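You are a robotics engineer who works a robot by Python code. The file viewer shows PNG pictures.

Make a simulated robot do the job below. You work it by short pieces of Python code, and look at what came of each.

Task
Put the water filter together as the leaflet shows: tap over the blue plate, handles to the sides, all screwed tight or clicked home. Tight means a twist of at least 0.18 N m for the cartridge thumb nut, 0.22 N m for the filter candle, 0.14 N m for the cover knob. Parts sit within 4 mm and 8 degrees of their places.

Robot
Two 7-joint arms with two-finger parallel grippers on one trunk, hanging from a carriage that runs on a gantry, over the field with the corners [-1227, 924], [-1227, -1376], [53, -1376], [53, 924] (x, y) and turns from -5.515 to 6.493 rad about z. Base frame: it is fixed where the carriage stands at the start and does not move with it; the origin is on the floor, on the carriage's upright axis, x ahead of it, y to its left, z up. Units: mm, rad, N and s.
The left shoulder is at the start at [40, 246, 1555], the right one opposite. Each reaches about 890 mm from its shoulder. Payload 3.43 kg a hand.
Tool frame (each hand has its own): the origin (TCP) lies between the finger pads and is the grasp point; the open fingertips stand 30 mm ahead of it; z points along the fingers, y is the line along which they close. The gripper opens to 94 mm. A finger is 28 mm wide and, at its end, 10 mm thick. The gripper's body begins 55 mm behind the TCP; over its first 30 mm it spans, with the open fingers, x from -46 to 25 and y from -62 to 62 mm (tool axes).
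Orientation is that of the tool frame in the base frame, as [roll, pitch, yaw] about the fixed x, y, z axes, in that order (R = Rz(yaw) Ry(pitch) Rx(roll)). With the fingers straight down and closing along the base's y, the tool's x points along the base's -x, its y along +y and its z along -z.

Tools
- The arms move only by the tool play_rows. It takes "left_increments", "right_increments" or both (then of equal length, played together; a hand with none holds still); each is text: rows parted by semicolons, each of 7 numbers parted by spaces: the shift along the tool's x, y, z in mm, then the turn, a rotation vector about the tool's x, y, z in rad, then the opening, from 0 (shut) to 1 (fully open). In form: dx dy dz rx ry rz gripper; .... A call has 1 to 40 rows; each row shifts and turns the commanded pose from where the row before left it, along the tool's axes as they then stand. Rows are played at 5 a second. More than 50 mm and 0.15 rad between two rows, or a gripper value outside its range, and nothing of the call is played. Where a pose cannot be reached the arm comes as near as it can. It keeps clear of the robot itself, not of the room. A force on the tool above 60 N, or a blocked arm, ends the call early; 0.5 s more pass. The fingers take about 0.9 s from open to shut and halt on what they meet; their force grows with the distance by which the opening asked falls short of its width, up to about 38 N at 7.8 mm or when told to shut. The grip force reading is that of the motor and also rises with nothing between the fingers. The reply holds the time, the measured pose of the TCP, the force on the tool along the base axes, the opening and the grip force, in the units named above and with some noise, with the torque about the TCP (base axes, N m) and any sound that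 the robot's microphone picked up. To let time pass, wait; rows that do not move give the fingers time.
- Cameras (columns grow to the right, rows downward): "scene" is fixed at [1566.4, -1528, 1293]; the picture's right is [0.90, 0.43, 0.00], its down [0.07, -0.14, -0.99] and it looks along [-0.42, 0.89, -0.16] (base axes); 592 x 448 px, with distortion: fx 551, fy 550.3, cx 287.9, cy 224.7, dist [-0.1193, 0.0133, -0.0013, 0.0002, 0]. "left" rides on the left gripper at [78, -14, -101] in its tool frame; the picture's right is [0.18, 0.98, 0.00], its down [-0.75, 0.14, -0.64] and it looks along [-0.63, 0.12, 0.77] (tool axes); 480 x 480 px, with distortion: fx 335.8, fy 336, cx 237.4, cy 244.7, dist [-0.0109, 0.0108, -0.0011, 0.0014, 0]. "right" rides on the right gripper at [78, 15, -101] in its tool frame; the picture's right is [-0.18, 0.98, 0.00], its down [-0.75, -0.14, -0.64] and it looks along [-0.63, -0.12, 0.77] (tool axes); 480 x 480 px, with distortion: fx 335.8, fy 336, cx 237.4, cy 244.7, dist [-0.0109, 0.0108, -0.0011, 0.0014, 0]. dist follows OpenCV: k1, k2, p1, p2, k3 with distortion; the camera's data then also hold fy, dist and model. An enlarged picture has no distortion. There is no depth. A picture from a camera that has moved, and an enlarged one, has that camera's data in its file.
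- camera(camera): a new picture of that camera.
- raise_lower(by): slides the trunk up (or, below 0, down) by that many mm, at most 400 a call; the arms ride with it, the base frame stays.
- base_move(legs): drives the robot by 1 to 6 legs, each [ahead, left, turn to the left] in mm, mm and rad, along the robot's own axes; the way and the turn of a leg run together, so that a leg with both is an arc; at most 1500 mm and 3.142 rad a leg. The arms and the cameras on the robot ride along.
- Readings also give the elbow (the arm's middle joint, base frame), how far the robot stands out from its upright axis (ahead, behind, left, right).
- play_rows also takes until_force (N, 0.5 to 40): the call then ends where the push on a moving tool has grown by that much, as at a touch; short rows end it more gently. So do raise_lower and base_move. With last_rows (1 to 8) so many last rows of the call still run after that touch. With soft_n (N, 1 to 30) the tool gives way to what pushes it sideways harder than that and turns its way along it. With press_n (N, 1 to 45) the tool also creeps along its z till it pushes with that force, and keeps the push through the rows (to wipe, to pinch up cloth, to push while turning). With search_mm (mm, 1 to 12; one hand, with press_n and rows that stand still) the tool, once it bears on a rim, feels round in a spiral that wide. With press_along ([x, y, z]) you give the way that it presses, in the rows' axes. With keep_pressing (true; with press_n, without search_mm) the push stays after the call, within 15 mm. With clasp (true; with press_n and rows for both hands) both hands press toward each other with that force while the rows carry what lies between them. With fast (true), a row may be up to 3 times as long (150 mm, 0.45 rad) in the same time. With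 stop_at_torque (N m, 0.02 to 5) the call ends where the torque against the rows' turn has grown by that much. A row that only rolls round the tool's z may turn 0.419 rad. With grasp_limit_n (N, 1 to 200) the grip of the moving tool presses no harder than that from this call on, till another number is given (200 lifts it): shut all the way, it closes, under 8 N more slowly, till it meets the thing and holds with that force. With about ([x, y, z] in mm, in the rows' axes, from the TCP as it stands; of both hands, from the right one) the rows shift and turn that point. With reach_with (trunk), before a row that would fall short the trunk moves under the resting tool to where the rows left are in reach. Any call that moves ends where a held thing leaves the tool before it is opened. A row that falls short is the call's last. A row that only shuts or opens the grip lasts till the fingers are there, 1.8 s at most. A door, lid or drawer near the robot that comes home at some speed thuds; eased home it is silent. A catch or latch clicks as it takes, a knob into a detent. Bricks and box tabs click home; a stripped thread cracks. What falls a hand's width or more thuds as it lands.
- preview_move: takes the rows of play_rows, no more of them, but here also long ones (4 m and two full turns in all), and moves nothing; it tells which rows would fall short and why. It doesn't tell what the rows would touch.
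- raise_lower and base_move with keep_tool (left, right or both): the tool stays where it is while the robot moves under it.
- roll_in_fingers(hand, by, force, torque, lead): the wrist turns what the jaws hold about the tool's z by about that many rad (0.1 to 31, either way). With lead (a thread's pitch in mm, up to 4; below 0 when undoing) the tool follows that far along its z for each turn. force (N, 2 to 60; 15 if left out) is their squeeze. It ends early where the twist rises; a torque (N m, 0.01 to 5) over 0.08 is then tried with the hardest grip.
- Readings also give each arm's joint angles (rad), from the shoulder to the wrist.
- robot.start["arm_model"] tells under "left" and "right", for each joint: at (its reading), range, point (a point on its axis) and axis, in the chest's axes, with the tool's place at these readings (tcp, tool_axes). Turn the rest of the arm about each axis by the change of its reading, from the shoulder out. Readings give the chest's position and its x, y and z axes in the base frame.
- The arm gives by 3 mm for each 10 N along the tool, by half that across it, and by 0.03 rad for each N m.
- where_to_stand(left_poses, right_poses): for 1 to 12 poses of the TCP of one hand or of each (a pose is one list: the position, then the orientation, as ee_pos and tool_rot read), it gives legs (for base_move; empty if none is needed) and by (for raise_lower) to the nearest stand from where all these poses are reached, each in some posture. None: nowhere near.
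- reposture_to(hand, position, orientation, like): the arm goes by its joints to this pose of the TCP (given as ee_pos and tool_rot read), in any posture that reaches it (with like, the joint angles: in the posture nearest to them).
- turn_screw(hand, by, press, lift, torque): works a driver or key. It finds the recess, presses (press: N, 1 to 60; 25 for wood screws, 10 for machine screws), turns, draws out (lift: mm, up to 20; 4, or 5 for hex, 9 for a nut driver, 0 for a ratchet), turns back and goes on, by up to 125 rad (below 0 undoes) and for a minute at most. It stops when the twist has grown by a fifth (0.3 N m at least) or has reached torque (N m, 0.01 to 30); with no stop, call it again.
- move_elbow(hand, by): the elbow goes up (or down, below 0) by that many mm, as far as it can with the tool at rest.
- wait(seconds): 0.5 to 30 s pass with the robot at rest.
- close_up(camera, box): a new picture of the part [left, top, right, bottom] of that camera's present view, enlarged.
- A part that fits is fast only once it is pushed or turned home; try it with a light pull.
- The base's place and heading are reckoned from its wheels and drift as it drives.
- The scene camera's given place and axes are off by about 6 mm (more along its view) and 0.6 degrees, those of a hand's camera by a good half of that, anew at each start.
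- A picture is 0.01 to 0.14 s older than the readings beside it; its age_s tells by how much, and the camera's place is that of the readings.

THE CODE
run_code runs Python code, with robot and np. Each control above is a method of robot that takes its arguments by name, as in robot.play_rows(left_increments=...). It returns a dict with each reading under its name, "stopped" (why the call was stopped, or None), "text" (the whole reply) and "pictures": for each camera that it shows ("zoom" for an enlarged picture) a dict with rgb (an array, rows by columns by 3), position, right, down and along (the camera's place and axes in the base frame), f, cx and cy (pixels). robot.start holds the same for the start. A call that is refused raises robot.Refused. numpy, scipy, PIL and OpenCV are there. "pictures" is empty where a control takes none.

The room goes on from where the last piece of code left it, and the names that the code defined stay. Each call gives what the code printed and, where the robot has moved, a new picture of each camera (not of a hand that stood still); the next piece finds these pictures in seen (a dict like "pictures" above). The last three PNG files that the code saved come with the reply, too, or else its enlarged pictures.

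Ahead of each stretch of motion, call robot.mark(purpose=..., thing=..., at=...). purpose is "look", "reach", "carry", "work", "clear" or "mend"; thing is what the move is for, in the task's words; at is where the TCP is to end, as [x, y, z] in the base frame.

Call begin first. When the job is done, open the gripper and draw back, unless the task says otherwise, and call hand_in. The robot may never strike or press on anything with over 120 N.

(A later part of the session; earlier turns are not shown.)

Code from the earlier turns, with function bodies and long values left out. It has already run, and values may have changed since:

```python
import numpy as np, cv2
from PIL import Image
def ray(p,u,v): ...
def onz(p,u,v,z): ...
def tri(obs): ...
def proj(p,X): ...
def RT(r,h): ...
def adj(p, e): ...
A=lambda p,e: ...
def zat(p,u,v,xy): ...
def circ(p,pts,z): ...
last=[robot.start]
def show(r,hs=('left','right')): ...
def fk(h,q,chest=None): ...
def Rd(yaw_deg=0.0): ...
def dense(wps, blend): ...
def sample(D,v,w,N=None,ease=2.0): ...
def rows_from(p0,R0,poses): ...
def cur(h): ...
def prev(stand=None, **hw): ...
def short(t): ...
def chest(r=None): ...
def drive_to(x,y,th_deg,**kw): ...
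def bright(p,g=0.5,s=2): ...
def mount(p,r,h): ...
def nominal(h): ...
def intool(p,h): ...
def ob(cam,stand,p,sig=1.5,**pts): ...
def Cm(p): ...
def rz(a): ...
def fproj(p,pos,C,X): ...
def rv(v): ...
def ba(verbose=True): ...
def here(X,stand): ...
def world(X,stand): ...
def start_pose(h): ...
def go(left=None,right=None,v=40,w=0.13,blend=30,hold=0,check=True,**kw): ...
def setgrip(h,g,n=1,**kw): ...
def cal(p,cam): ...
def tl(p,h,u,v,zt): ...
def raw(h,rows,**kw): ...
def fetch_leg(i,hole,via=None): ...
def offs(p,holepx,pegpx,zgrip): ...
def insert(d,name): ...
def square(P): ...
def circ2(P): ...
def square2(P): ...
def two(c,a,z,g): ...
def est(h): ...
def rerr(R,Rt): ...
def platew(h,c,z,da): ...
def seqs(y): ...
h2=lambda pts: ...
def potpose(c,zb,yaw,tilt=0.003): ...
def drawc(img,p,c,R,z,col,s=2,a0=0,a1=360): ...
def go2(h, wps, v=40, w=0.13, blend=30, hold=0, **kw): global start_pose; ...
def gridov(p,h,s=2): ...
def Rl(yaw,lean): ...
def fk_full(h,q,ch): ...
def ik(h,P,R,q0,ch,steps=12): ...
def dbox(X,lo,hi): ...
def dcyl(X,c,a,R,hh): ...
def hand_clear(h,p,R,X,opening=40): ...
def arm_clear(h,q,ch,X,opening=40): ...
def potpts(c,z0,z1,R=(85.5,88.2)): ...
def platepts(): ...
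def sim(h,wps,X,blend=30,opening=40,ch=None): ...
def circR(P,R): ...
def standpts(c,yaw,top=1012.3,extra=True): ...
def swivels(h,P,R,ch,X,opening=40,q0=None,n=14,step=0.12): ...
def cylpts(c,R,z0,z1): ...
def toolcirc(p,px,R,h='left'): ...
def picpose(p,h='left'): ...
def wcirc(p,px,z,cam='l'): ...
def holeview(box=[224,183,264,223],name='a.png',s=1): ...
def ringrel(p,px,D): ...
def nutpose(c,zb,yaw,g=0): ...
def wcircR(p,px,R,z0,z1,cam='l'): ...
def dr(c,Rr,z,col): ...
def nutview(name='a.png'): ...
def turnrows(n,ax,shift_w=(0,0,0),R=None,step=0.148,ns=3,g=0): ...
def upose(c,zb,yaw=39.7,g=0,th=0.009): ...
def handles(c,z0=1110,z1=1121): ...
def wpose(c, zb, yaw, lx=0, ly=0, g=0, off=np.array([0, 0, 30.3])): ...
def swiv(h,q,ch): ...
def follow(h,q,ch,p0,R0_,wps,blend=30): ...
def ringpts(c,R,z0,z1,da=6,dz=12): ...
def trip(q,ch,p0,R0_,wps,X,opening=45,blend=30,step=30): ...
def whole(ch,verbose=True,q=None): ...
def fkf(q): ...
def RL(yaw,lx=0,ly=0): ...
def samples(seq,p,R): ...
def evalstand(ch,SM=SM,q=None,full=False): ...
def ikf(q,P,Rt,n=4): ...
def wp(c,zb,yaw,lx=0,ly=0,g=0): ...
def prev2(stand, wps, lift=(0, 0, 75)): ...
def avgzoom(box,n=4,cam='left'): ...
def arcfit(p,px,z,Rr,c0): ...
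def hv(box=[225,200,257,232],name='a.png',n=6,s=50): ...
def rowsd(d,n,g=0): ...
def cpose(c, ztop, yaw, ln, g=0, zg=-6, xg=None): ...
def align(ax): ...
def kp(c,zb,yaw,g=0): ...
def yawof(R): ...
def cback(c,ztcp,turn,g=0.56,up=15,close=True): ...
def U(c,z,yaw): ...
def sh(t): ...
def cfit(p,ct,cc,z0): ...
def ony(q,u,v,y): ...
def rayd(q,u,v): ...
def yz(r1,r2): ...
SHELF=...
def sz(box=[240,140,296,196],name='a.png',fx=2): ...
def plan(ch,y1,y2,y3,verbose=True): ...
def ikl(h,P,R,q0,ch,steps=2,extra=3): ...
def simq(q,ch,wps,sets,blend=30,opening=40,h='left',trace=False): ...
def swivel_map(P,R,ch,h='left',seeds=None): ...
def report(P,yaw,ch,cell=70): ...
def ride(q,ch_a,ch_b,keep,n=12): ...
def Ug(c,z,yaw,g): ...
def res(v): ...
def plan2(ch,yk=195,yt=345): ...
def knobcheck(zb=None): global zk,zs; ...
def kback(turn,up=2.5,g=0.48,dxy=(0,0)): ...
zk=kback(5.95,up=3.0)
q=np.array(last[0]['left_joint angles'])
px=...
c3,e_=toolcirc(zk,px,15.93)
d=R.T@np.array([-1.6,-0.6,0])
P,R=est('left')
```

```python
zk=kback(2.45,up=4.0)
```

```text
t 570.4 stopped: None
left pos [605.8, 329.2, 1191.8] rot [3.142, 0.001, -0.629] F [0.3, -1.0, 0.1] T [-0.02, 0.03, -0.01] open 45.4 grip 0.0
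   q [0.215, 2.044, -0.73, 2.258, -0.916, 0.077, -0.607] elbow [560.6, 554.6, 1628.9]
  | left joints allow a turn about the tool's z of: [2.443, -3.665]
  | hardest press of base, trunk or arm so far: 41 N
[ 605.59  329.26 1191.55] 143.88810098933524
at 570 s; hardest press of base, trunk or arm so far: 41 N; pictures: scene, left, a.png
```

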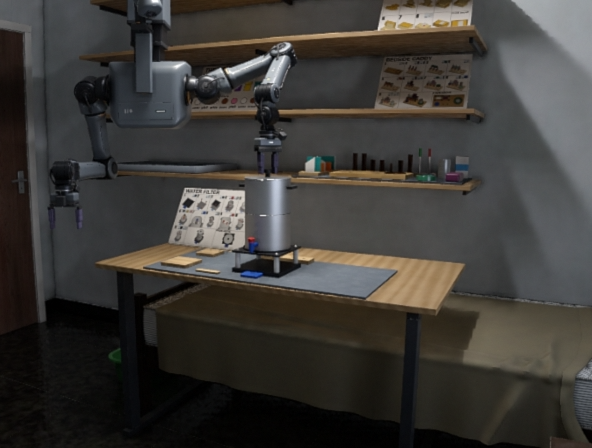

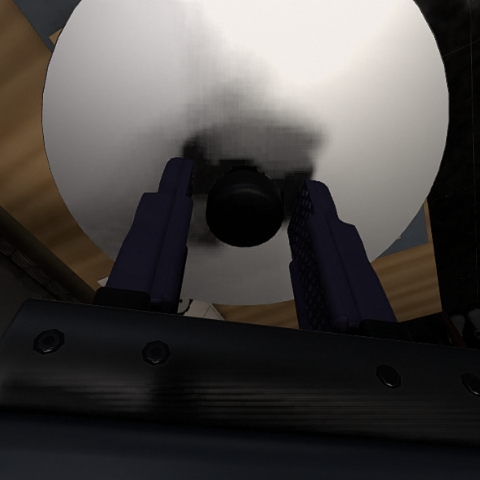

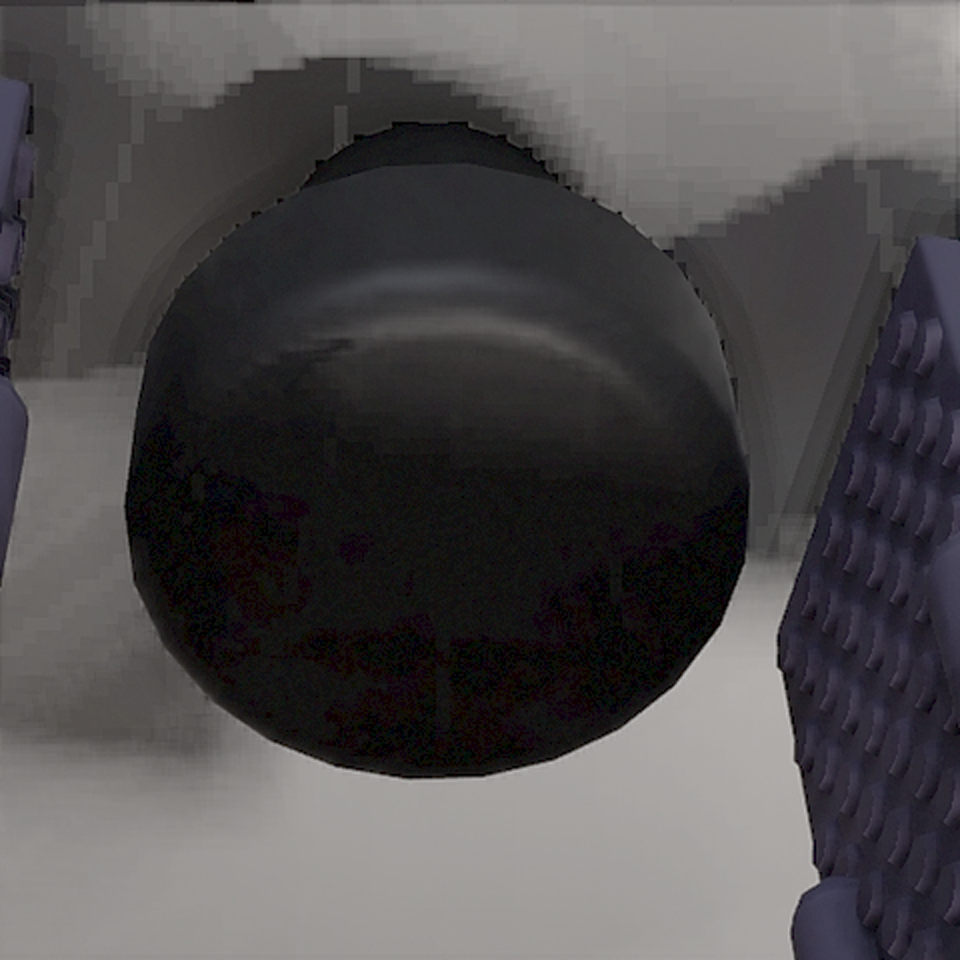

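```python
r=setgrip('left',0,grasp_limit_n=30)
r=raw('left',';'.join(['0 0 0 0 0 0.2 0']*5+['0 0 0 0 0 0.05 0']*24),press_n=15,stop_at_torque=0.12)
P,R=est('left');print(P,yawof(R),R[:,2])
zs=sz([240,150,296,196],'a.png',2)
```

```text
t 571.3 stopped: None
left pos [605.7, 329.2, 1191.9] rot [3.142, 0.001, -0.629] F [0.1, 0.4, 1.0] T [0.0, 0.02, -0.03] open 30.4 grip 23.8
   q [0.213, 2.044, -0.728, 2.258, -0.916, 0.077, -0.606] elbow [560.6, 554.6, 1628.9]
  | left joints allow a turn about the tool's z of: [2.443, -3.665]
  | hardest press of base, trunk or arm so far: 41 N
t 574.5 stopped: stopped in row 12 (left hand): the torque grew by the amount asked; the commanded pose is now the measured one
left pos [605.6, 329.1, 1191.7] rot [-3.141, 0.005, -1.944] F [-0.1, 1.4, -0.3] T [0.0, -0.05, -0.1] open 30.1 grip 30.0
   q [0.106, 2.1, -0.682, 2.264, -0.831, 0.093, -1.897] elbow [559.7, 539.9, 1648.7]
  | left joints allow a turn about the tool's z of: [1.222, -4.887]
  | hardest press of base, trunk or arm so far: 41 N
  | stopped in row 12 (left hand): the torque grew by the amount asked; the commanded pose is now the measured one
[ 605.59  330.24 1191.39] 68.58304684050314 [ 0.  0. -1.]
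at 575 s; hardest press of base, trunk or arm so far: 41 N; pictures: scene, left, a.png
```

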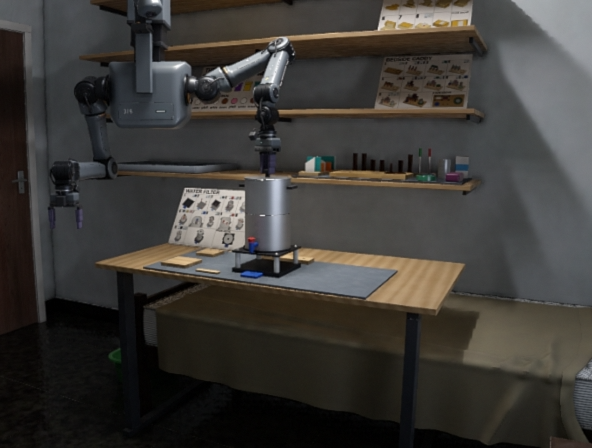

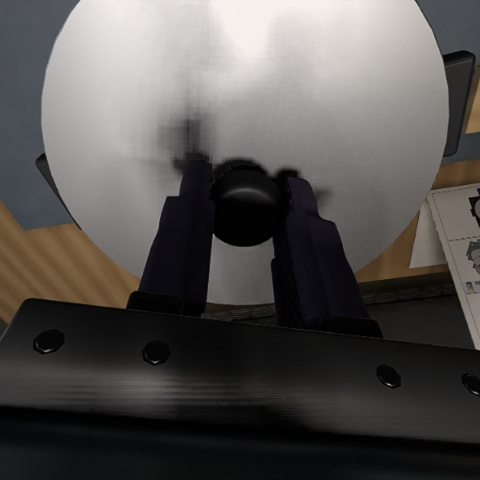

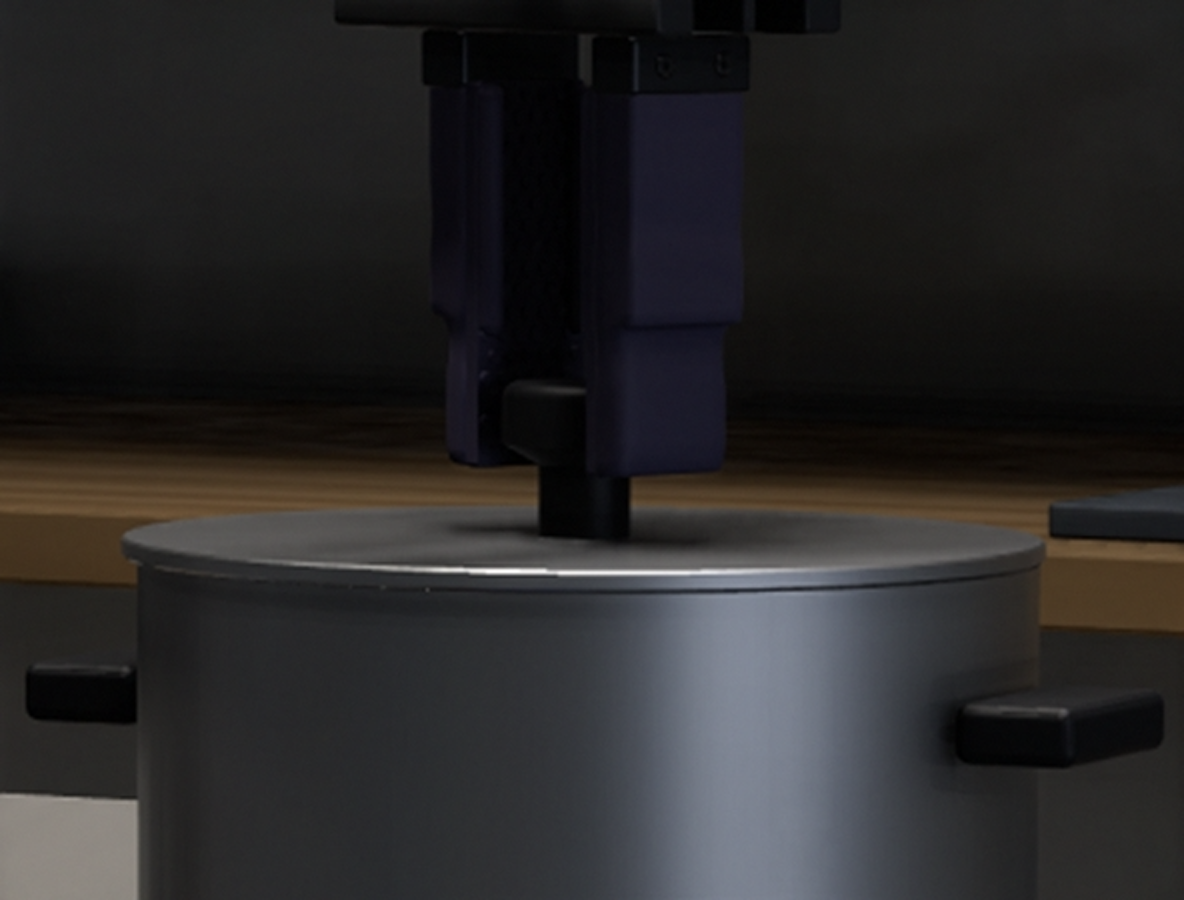

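```python
r=raw('left',';'.join(['0 0 0 0 0 0 0']*5+['0 0 0 0 0 0.015 0']*4+['0 0 0 0 0 0 0']*3),press_n=20,grasp_limit_n=200,keep_pressing=True)
P,R=est('left');print(P,yawof(R))
zs=sz([240,150,296,196],'a.png',2)
```

```text
t 577.1 stopped: None
left pos [606.3, 329.0, 1191.6] rot [3.14, 0.006, -2.002] F [-4.5, 2.7, 18.5] T [0.06, 0.04, 0.15] open 29.8 grip 36.9
   q [0.099, 2.1, -0.679, 2.262, -0.827, 0.093, -1.953] elbow [563.2, 537.9, 1647.5]
  | left joints allow a turn about the tool's z of: [1.047, -5.061]
  | hardest press of base, trunk or arm so far: 41 N
[ 606.17  330.11 1191.66] 65.32522020384653
at 577 s; hardest press of base, trunk or arm so far: 41 N; pictures: scene, left, a.png
```

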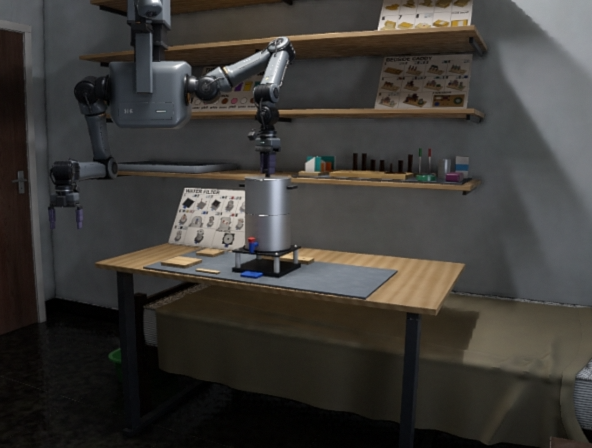

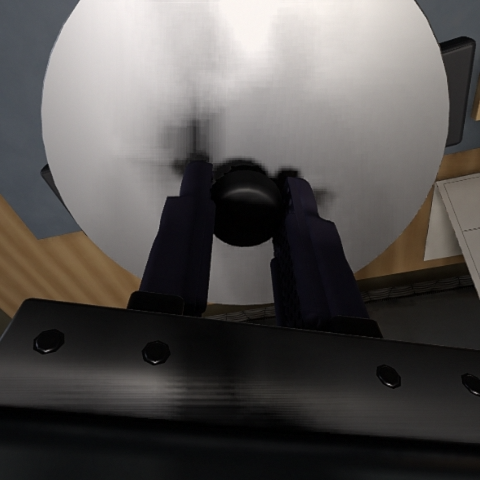

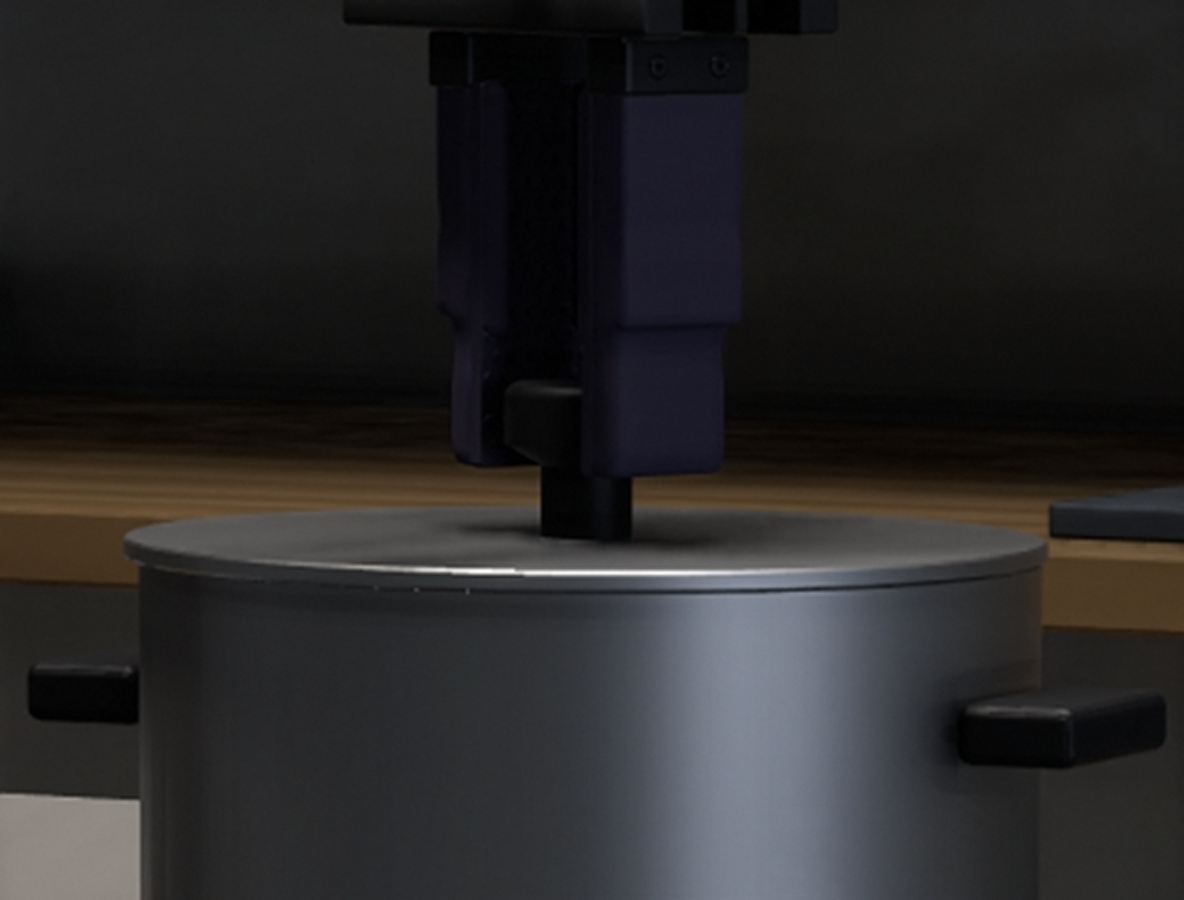

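```python
r=raw('left',';'.join(['0 0 0 0 0 0 0']*5+['0 0 0 0 0 0.015 0']*4+['0 0 0 0 0 0 0']*2),press_n=36,keep_pressing=True)
P,R=est('left');print(P,yawof(R))
zs=sz([240,150,296,196],'a.png',2)
rr=robot.camera(camera='left');print(rr['text'])
```

```text
t 579.5 stopped: None
left pos [606.5, 329.3, 1191.4] rot [3.135, 0.001, -2.058] F [-6.0, 4.0, 37.4] T [0.15, 0.24, 0.18] open 29.8 grip 36.8
   q [0.093, 2.1, -0.679, 2.258, -0.822, 0.099, -2.011] elbow [558.4, 538.4, 1646.4]
  | left joints allow a turn about the tool's z of: [1.047, -5.061]
  | hardest press of base, trunk or arm so far: 41 N
[ 606.76  329.24 1190.85] 62.11468328944671
taken
at 580 s; hardest press of base, trunk or arm so far: 41 N; pictures: scene, left, a.png
```

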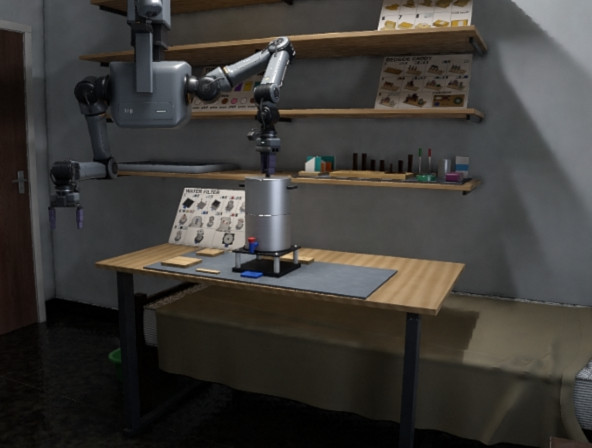

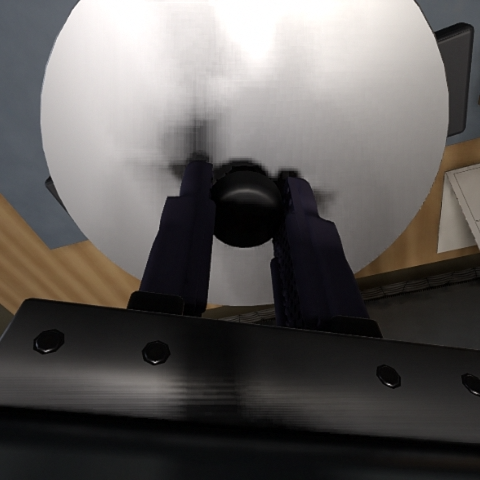

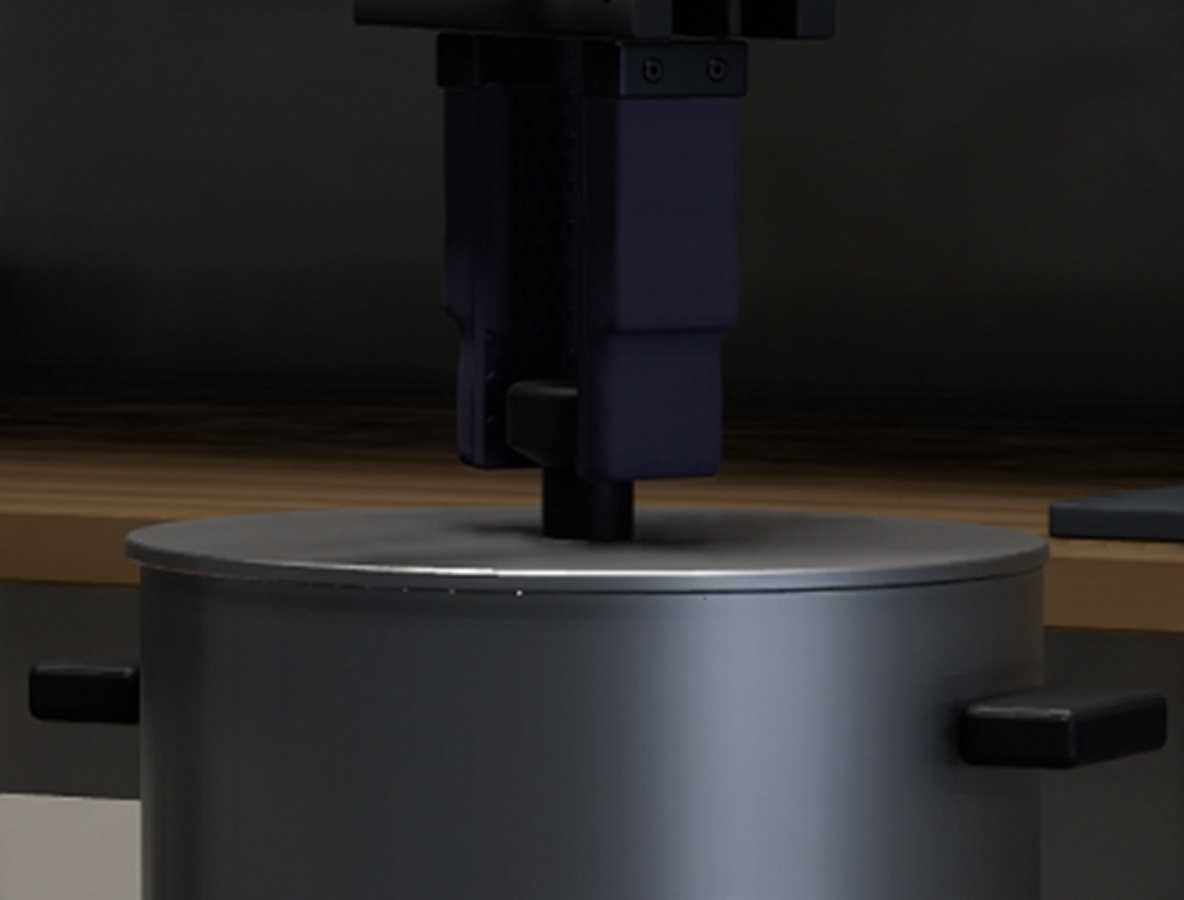

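```python
for i in range(4):
    r=robot.wait(seconds=0.5);last[0]=r;print(r['left_wrist_torque'],r['left_mean force'],r['left_tool_rot'],r['left_ee_pos'])
zs=sz([240,150,296,196],'a.png',2)
```

```text
[0.13, 0.27, 0.2] [-6.68, 4.05, 36.22] [3.135, 0.001, -2.058] [606.6, 329.3, 1191.4]
[0.14, 0.23, 0.15] [-5.69, 4.12, 35.75] [3.135, 0.001, -2.058] [606.6, 329.3, 1191.4]
[0.13, 0.26, 0.14] [-5.99, 4.0, 35.39] [3.135, 0.001, -2.058] [606.6, 329.3, 1191.4]
[0.12, 0.22, 0.16] [-5.79, 4.14, 35.62] [3.135, 0.001, -2.058] [606.7, 329.2, 1191.4]
at 582 s; hardest press of base, trunk or arm so far: 41 N; pictures: scene, a.png
```

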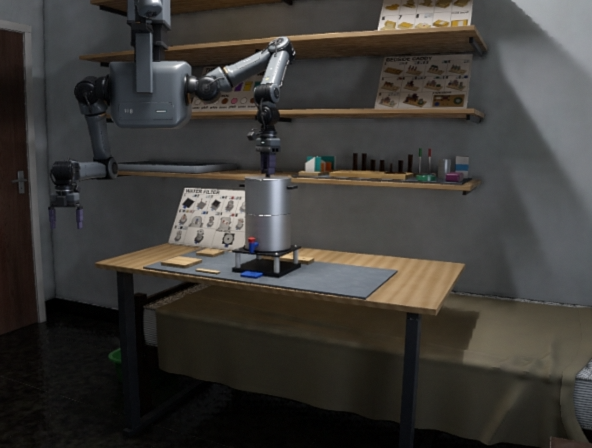

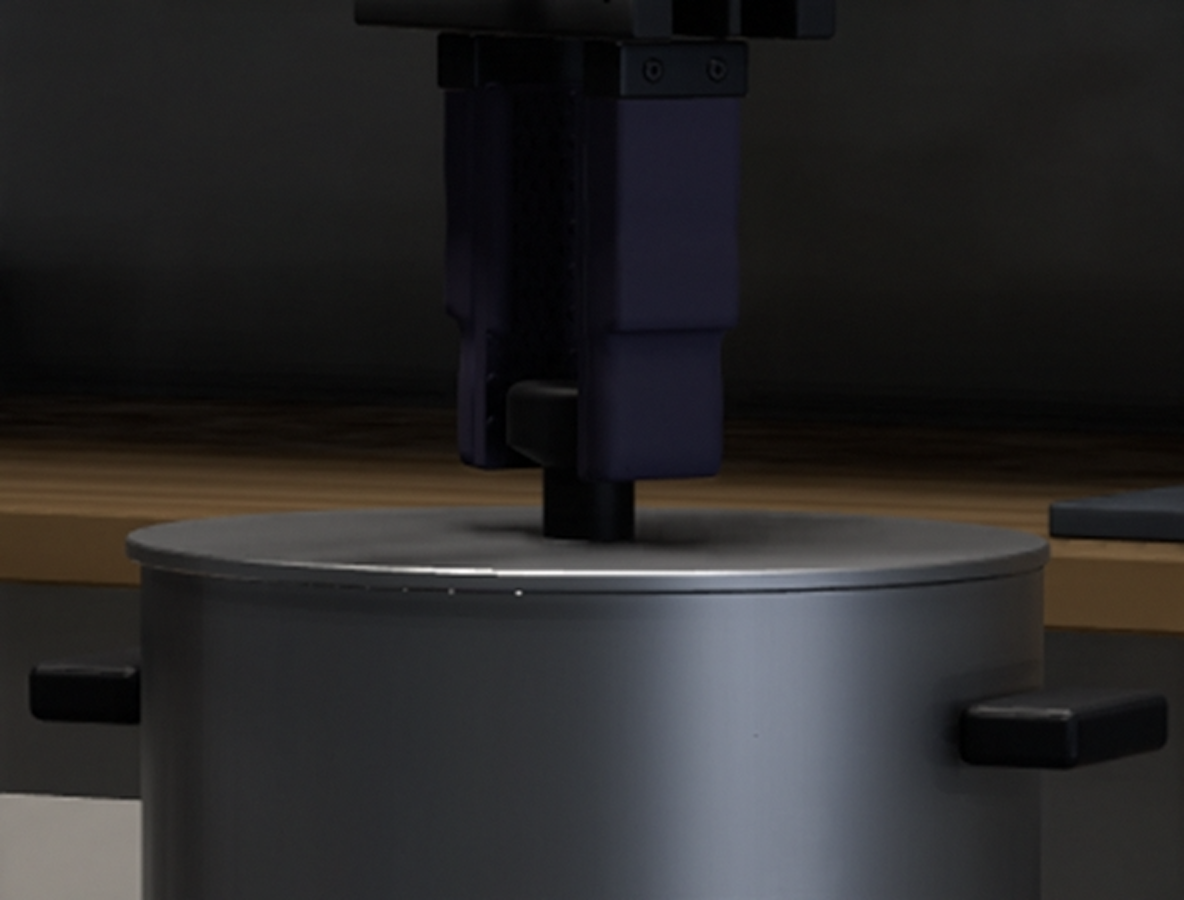

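```python
ze=avgzoom([400,10,480,150],5);Image.fromarray(np.array(bright(ze,0.7,2))).save('a.png');print(ze['rgb'].shape)
def lidedge(z,zl_=1147.0):
    # the lid's edge against the darker ground, as radius over bearing
    g=z['rgb'].astype(float).mean(2);q=cal(z,'l');out=[]
    for v in range(4,g.shape[0]-4):
        row=g[v];d=row[:-2]-row[2:];u=int(np.argmax(d))
        if u<3 or u>len(d)-4: continue
        w_=np.clip(d[u-2:u+3],0,None);uu=(w_*np.arange(u-2,u+3)).sum()/w_.sum()+1
        out.append(onz(q,uu,v,zl_)[:2])
    return np.array(out)
E0=lidedge(ze);Pp_,_=picpose(ze);print(Pp_)
import matplotlib;matplotlib.use('Agg');import matplotlib.pyplot as plt
def ra(E,c):
    d=E-c;a=np.unwrap(np.arctan2(d[:,1],d[:,0]));r=np.linalg.norm(d,axis=1);pf=np.polyfit(a,r,2);return a,r-np.polyval(pf,a)
a0,r0=ra(E0,Pp_[:2]);plt.figure(figsize=(9,4));plt.plot(a0,r0,'.');plt.ylim(-0.5,0.5);plt.grid();plt.savefig('b.png');plt.close()
```

```text
(480, 480, 3)
[ 607.23  329.04 1190.29]
Traceback (most recent call last):
  File "code313", line 12, in <module>
    import matplotlib;matplotlib.use('Agg');import matplotlib.pyplot as plt
    ^^^^^^^^^^^^^^^^^
ModuleNotFoundError: No module named 'matplotlib'
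at 582 s; hardest press of base, trunk or arm so far: 41 N; pictures: a.png
```

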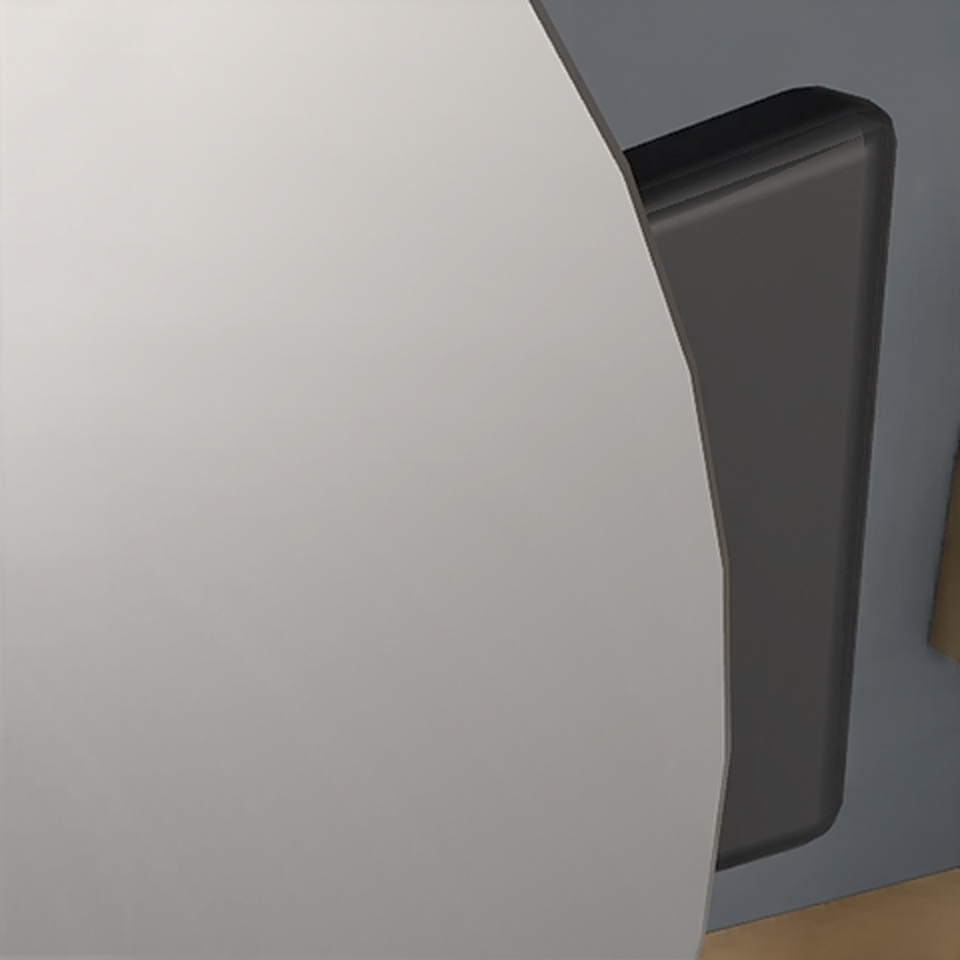

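```python
def bear(z,px):
    q=cal(z,'l');c=picpose(z)[0][:2];return np.round([np.arctan2(*(onz(q,u/2,v/2,1147.3)[:2]-c)[::-1])%(2*np.pi) for u,v in px],3)
print(bear(ze,[(624,176),(691,374),(723,570),(724,757)]))
P,R=est('left');d=R.T@np.array([-1.5,0.1,0])
r=raw('left',';'.join(['%.2f %.2f 0 0 0 0 0'%(d[0],d[1]),'0 0 0 0 0 0 0']+['0 0 0 0 0 0.02 0']*4+['0 0 0 0 0 0 0']*2),press_n=24,keep_pressing=True)
P,R=est('left');print(P,yawof(R))
for i in range(2):
    r=robot.wait(seconds=0.5);last[0]=r;print(r['left_wrist_torque'],r['left_mean force'])
ze2=avgzoom([400,10,480,150],5);Image.fromarray(np.array(bright(ze2,0.7,2))).save('a.png')
zs=sz([240,150,296,196],'b.png',2)
```

```text
[3.56 3.43 3.3  3.17]
t 583.3 stopped: None
left pos [606.3, 329.2, 1191.4] rot [3.137, 0.005, -2.141] F [-1.2, 3.1, 24.7] T [0.08, 0.12, 0.24] open 29.8 grip 36.5
   q [0.084, 2.103, -0.672, 2.26, -0.82, 0.096, -2.089] elbow [560.4, 534.9, 1650.7]
  | left joints allow a turn about the tool's z of: [0.873, -5.061]
  | hardest press of base, trunk or arm so far: 41 N
[ 606.5   329.22 1190.76] 57.3359449472201
[0.1, 0.13, 0.24] [-2.08, 1.98, 23.59]
[0.11, 0.1, 0.18] [-1.6, 2.35, 23.26]
at 584 s; hardest press of base, trunk or arm so far: 41 N; pictures: scene, left, a.png, b.png
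```

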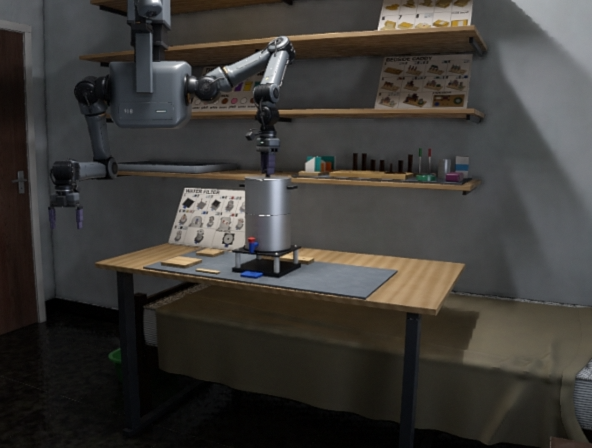

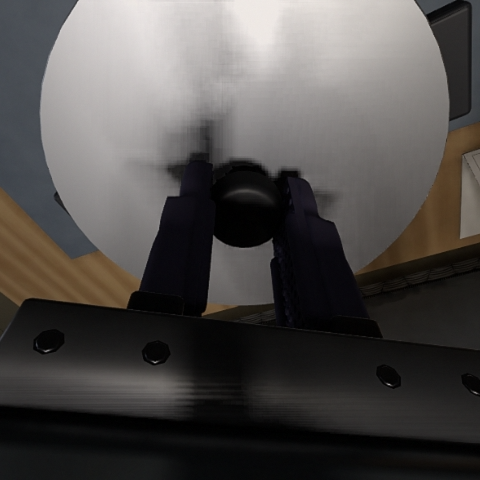

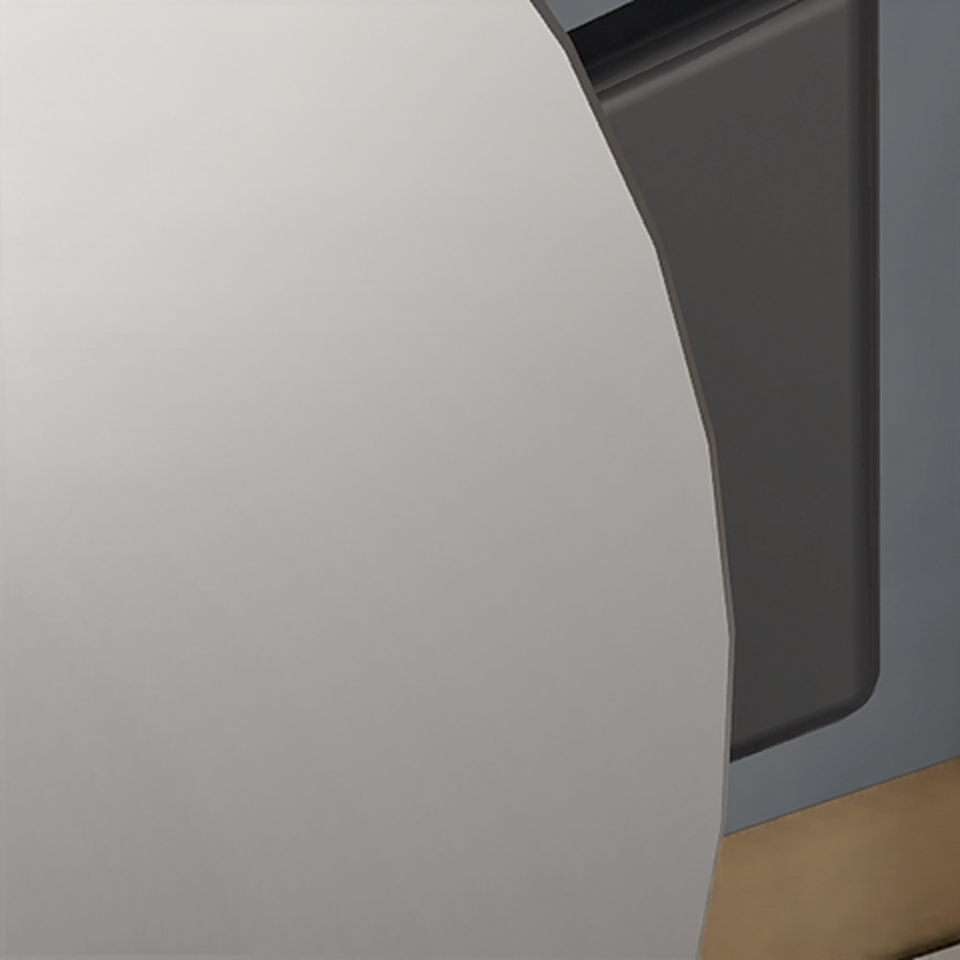

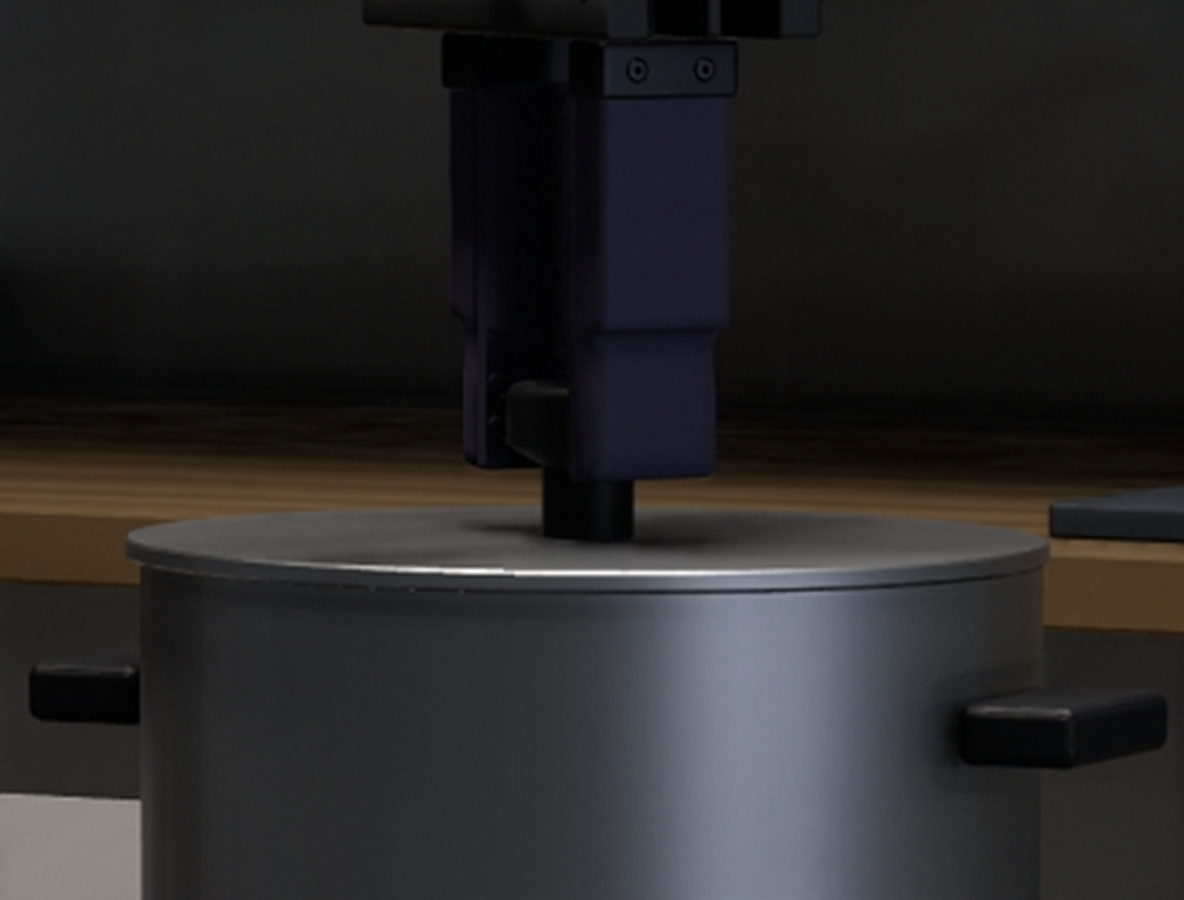

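```python
print(bear(ze2,[(565,48),(655,247),(709,443),(728,640)]))
z1=sz([232,196,304,268],'a.png',2)
z2=sz([228,232,304,288],'b.png',2)
```

```text
[3.56 3.43 3.3  3.17]
at 584 s; hardest press of base, trunk or arm so far: 41 N; pictures: a.png, b.png
```

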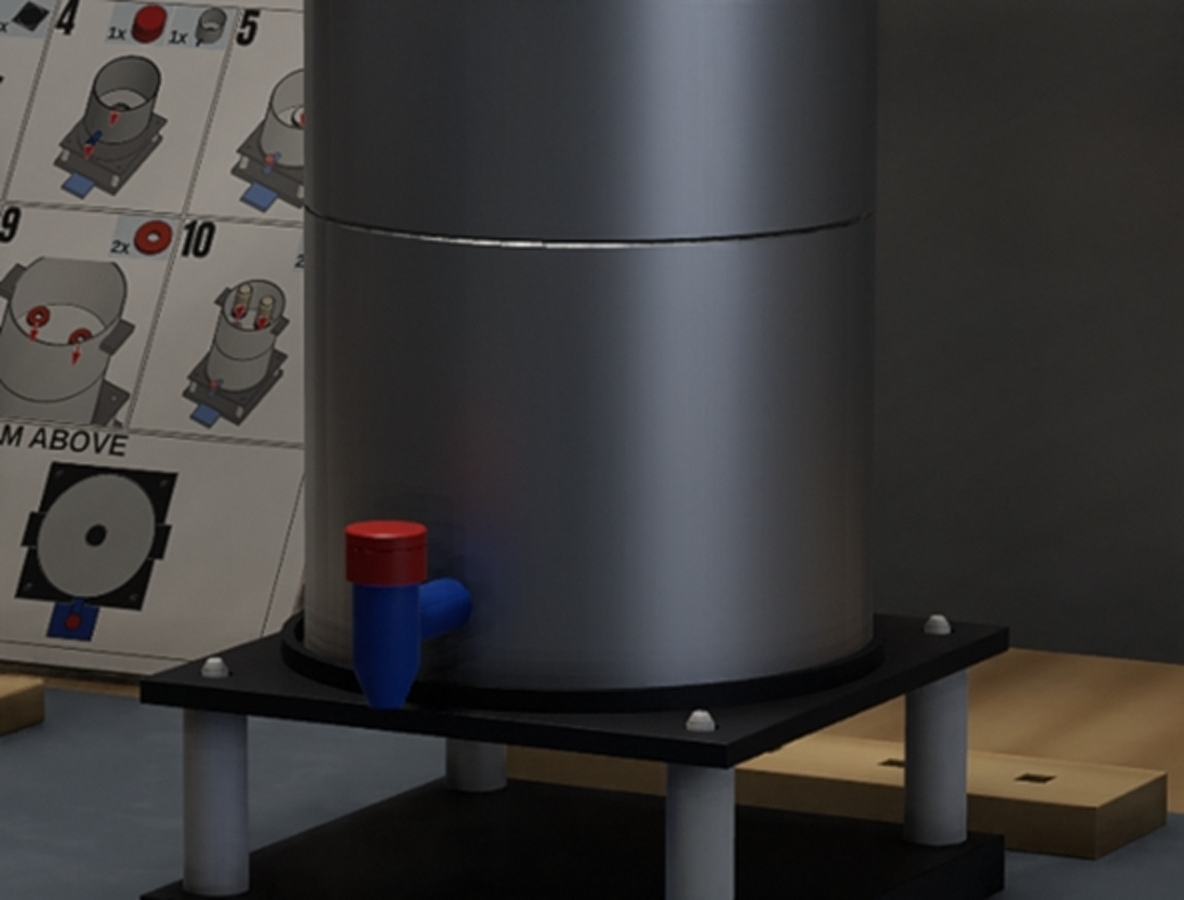

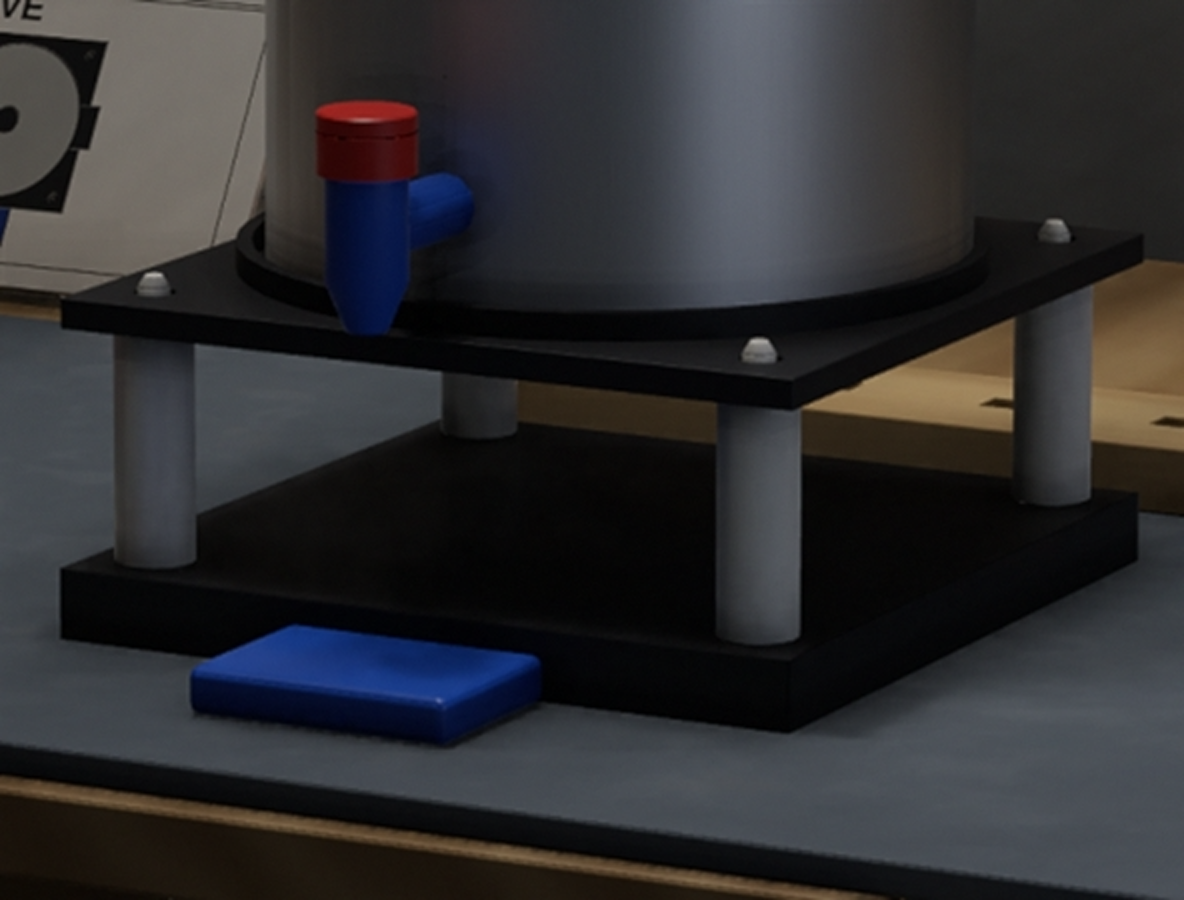

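```python
robot.mark(purpose='work',thing='cover knob',at=[603.5,328.5,1191.5])
P,R=est('left');d=R.T@np.array([-2.9,-0.8,0])/3
r=raw('left',';'.join(['%.2f %.2f 0 0 0 -0.002 0'%(d[0],d[1])]*3+['0 0 0 0 0 0 0']*2),press_n=12)
P,R=est('left');print(P,yawof(R))
z1=sz([240,150,296,196],'a.png',2)
z2=sz([228,232,304,288],'b.png',2)
```

```text
t 585.5 stopped: None
left pos [604.9, 329.5, 1191.3] rot [3.139, 0.01, -2.144] F [5.4, 1.0, 13.6] T [0.17, 0.17, 0.13] open 29.8 grip 37.3
   q [0.08, 2.103, -0.667, 2.267, -0.826, 0.087, -2.086] elbow [560.4, 534.9, 1650.7]
  | left joints allow a turn about the tool's z of: [0.873, -5.061]
  | hardest press of base, trunk or arm so far: 41 N
[ 605.16  329.9  1191.26] 57.13498438649736
at 586 s; hardest press of base, trunk or arm so far: 41 N; pictures: scene, a.png, b.png
```

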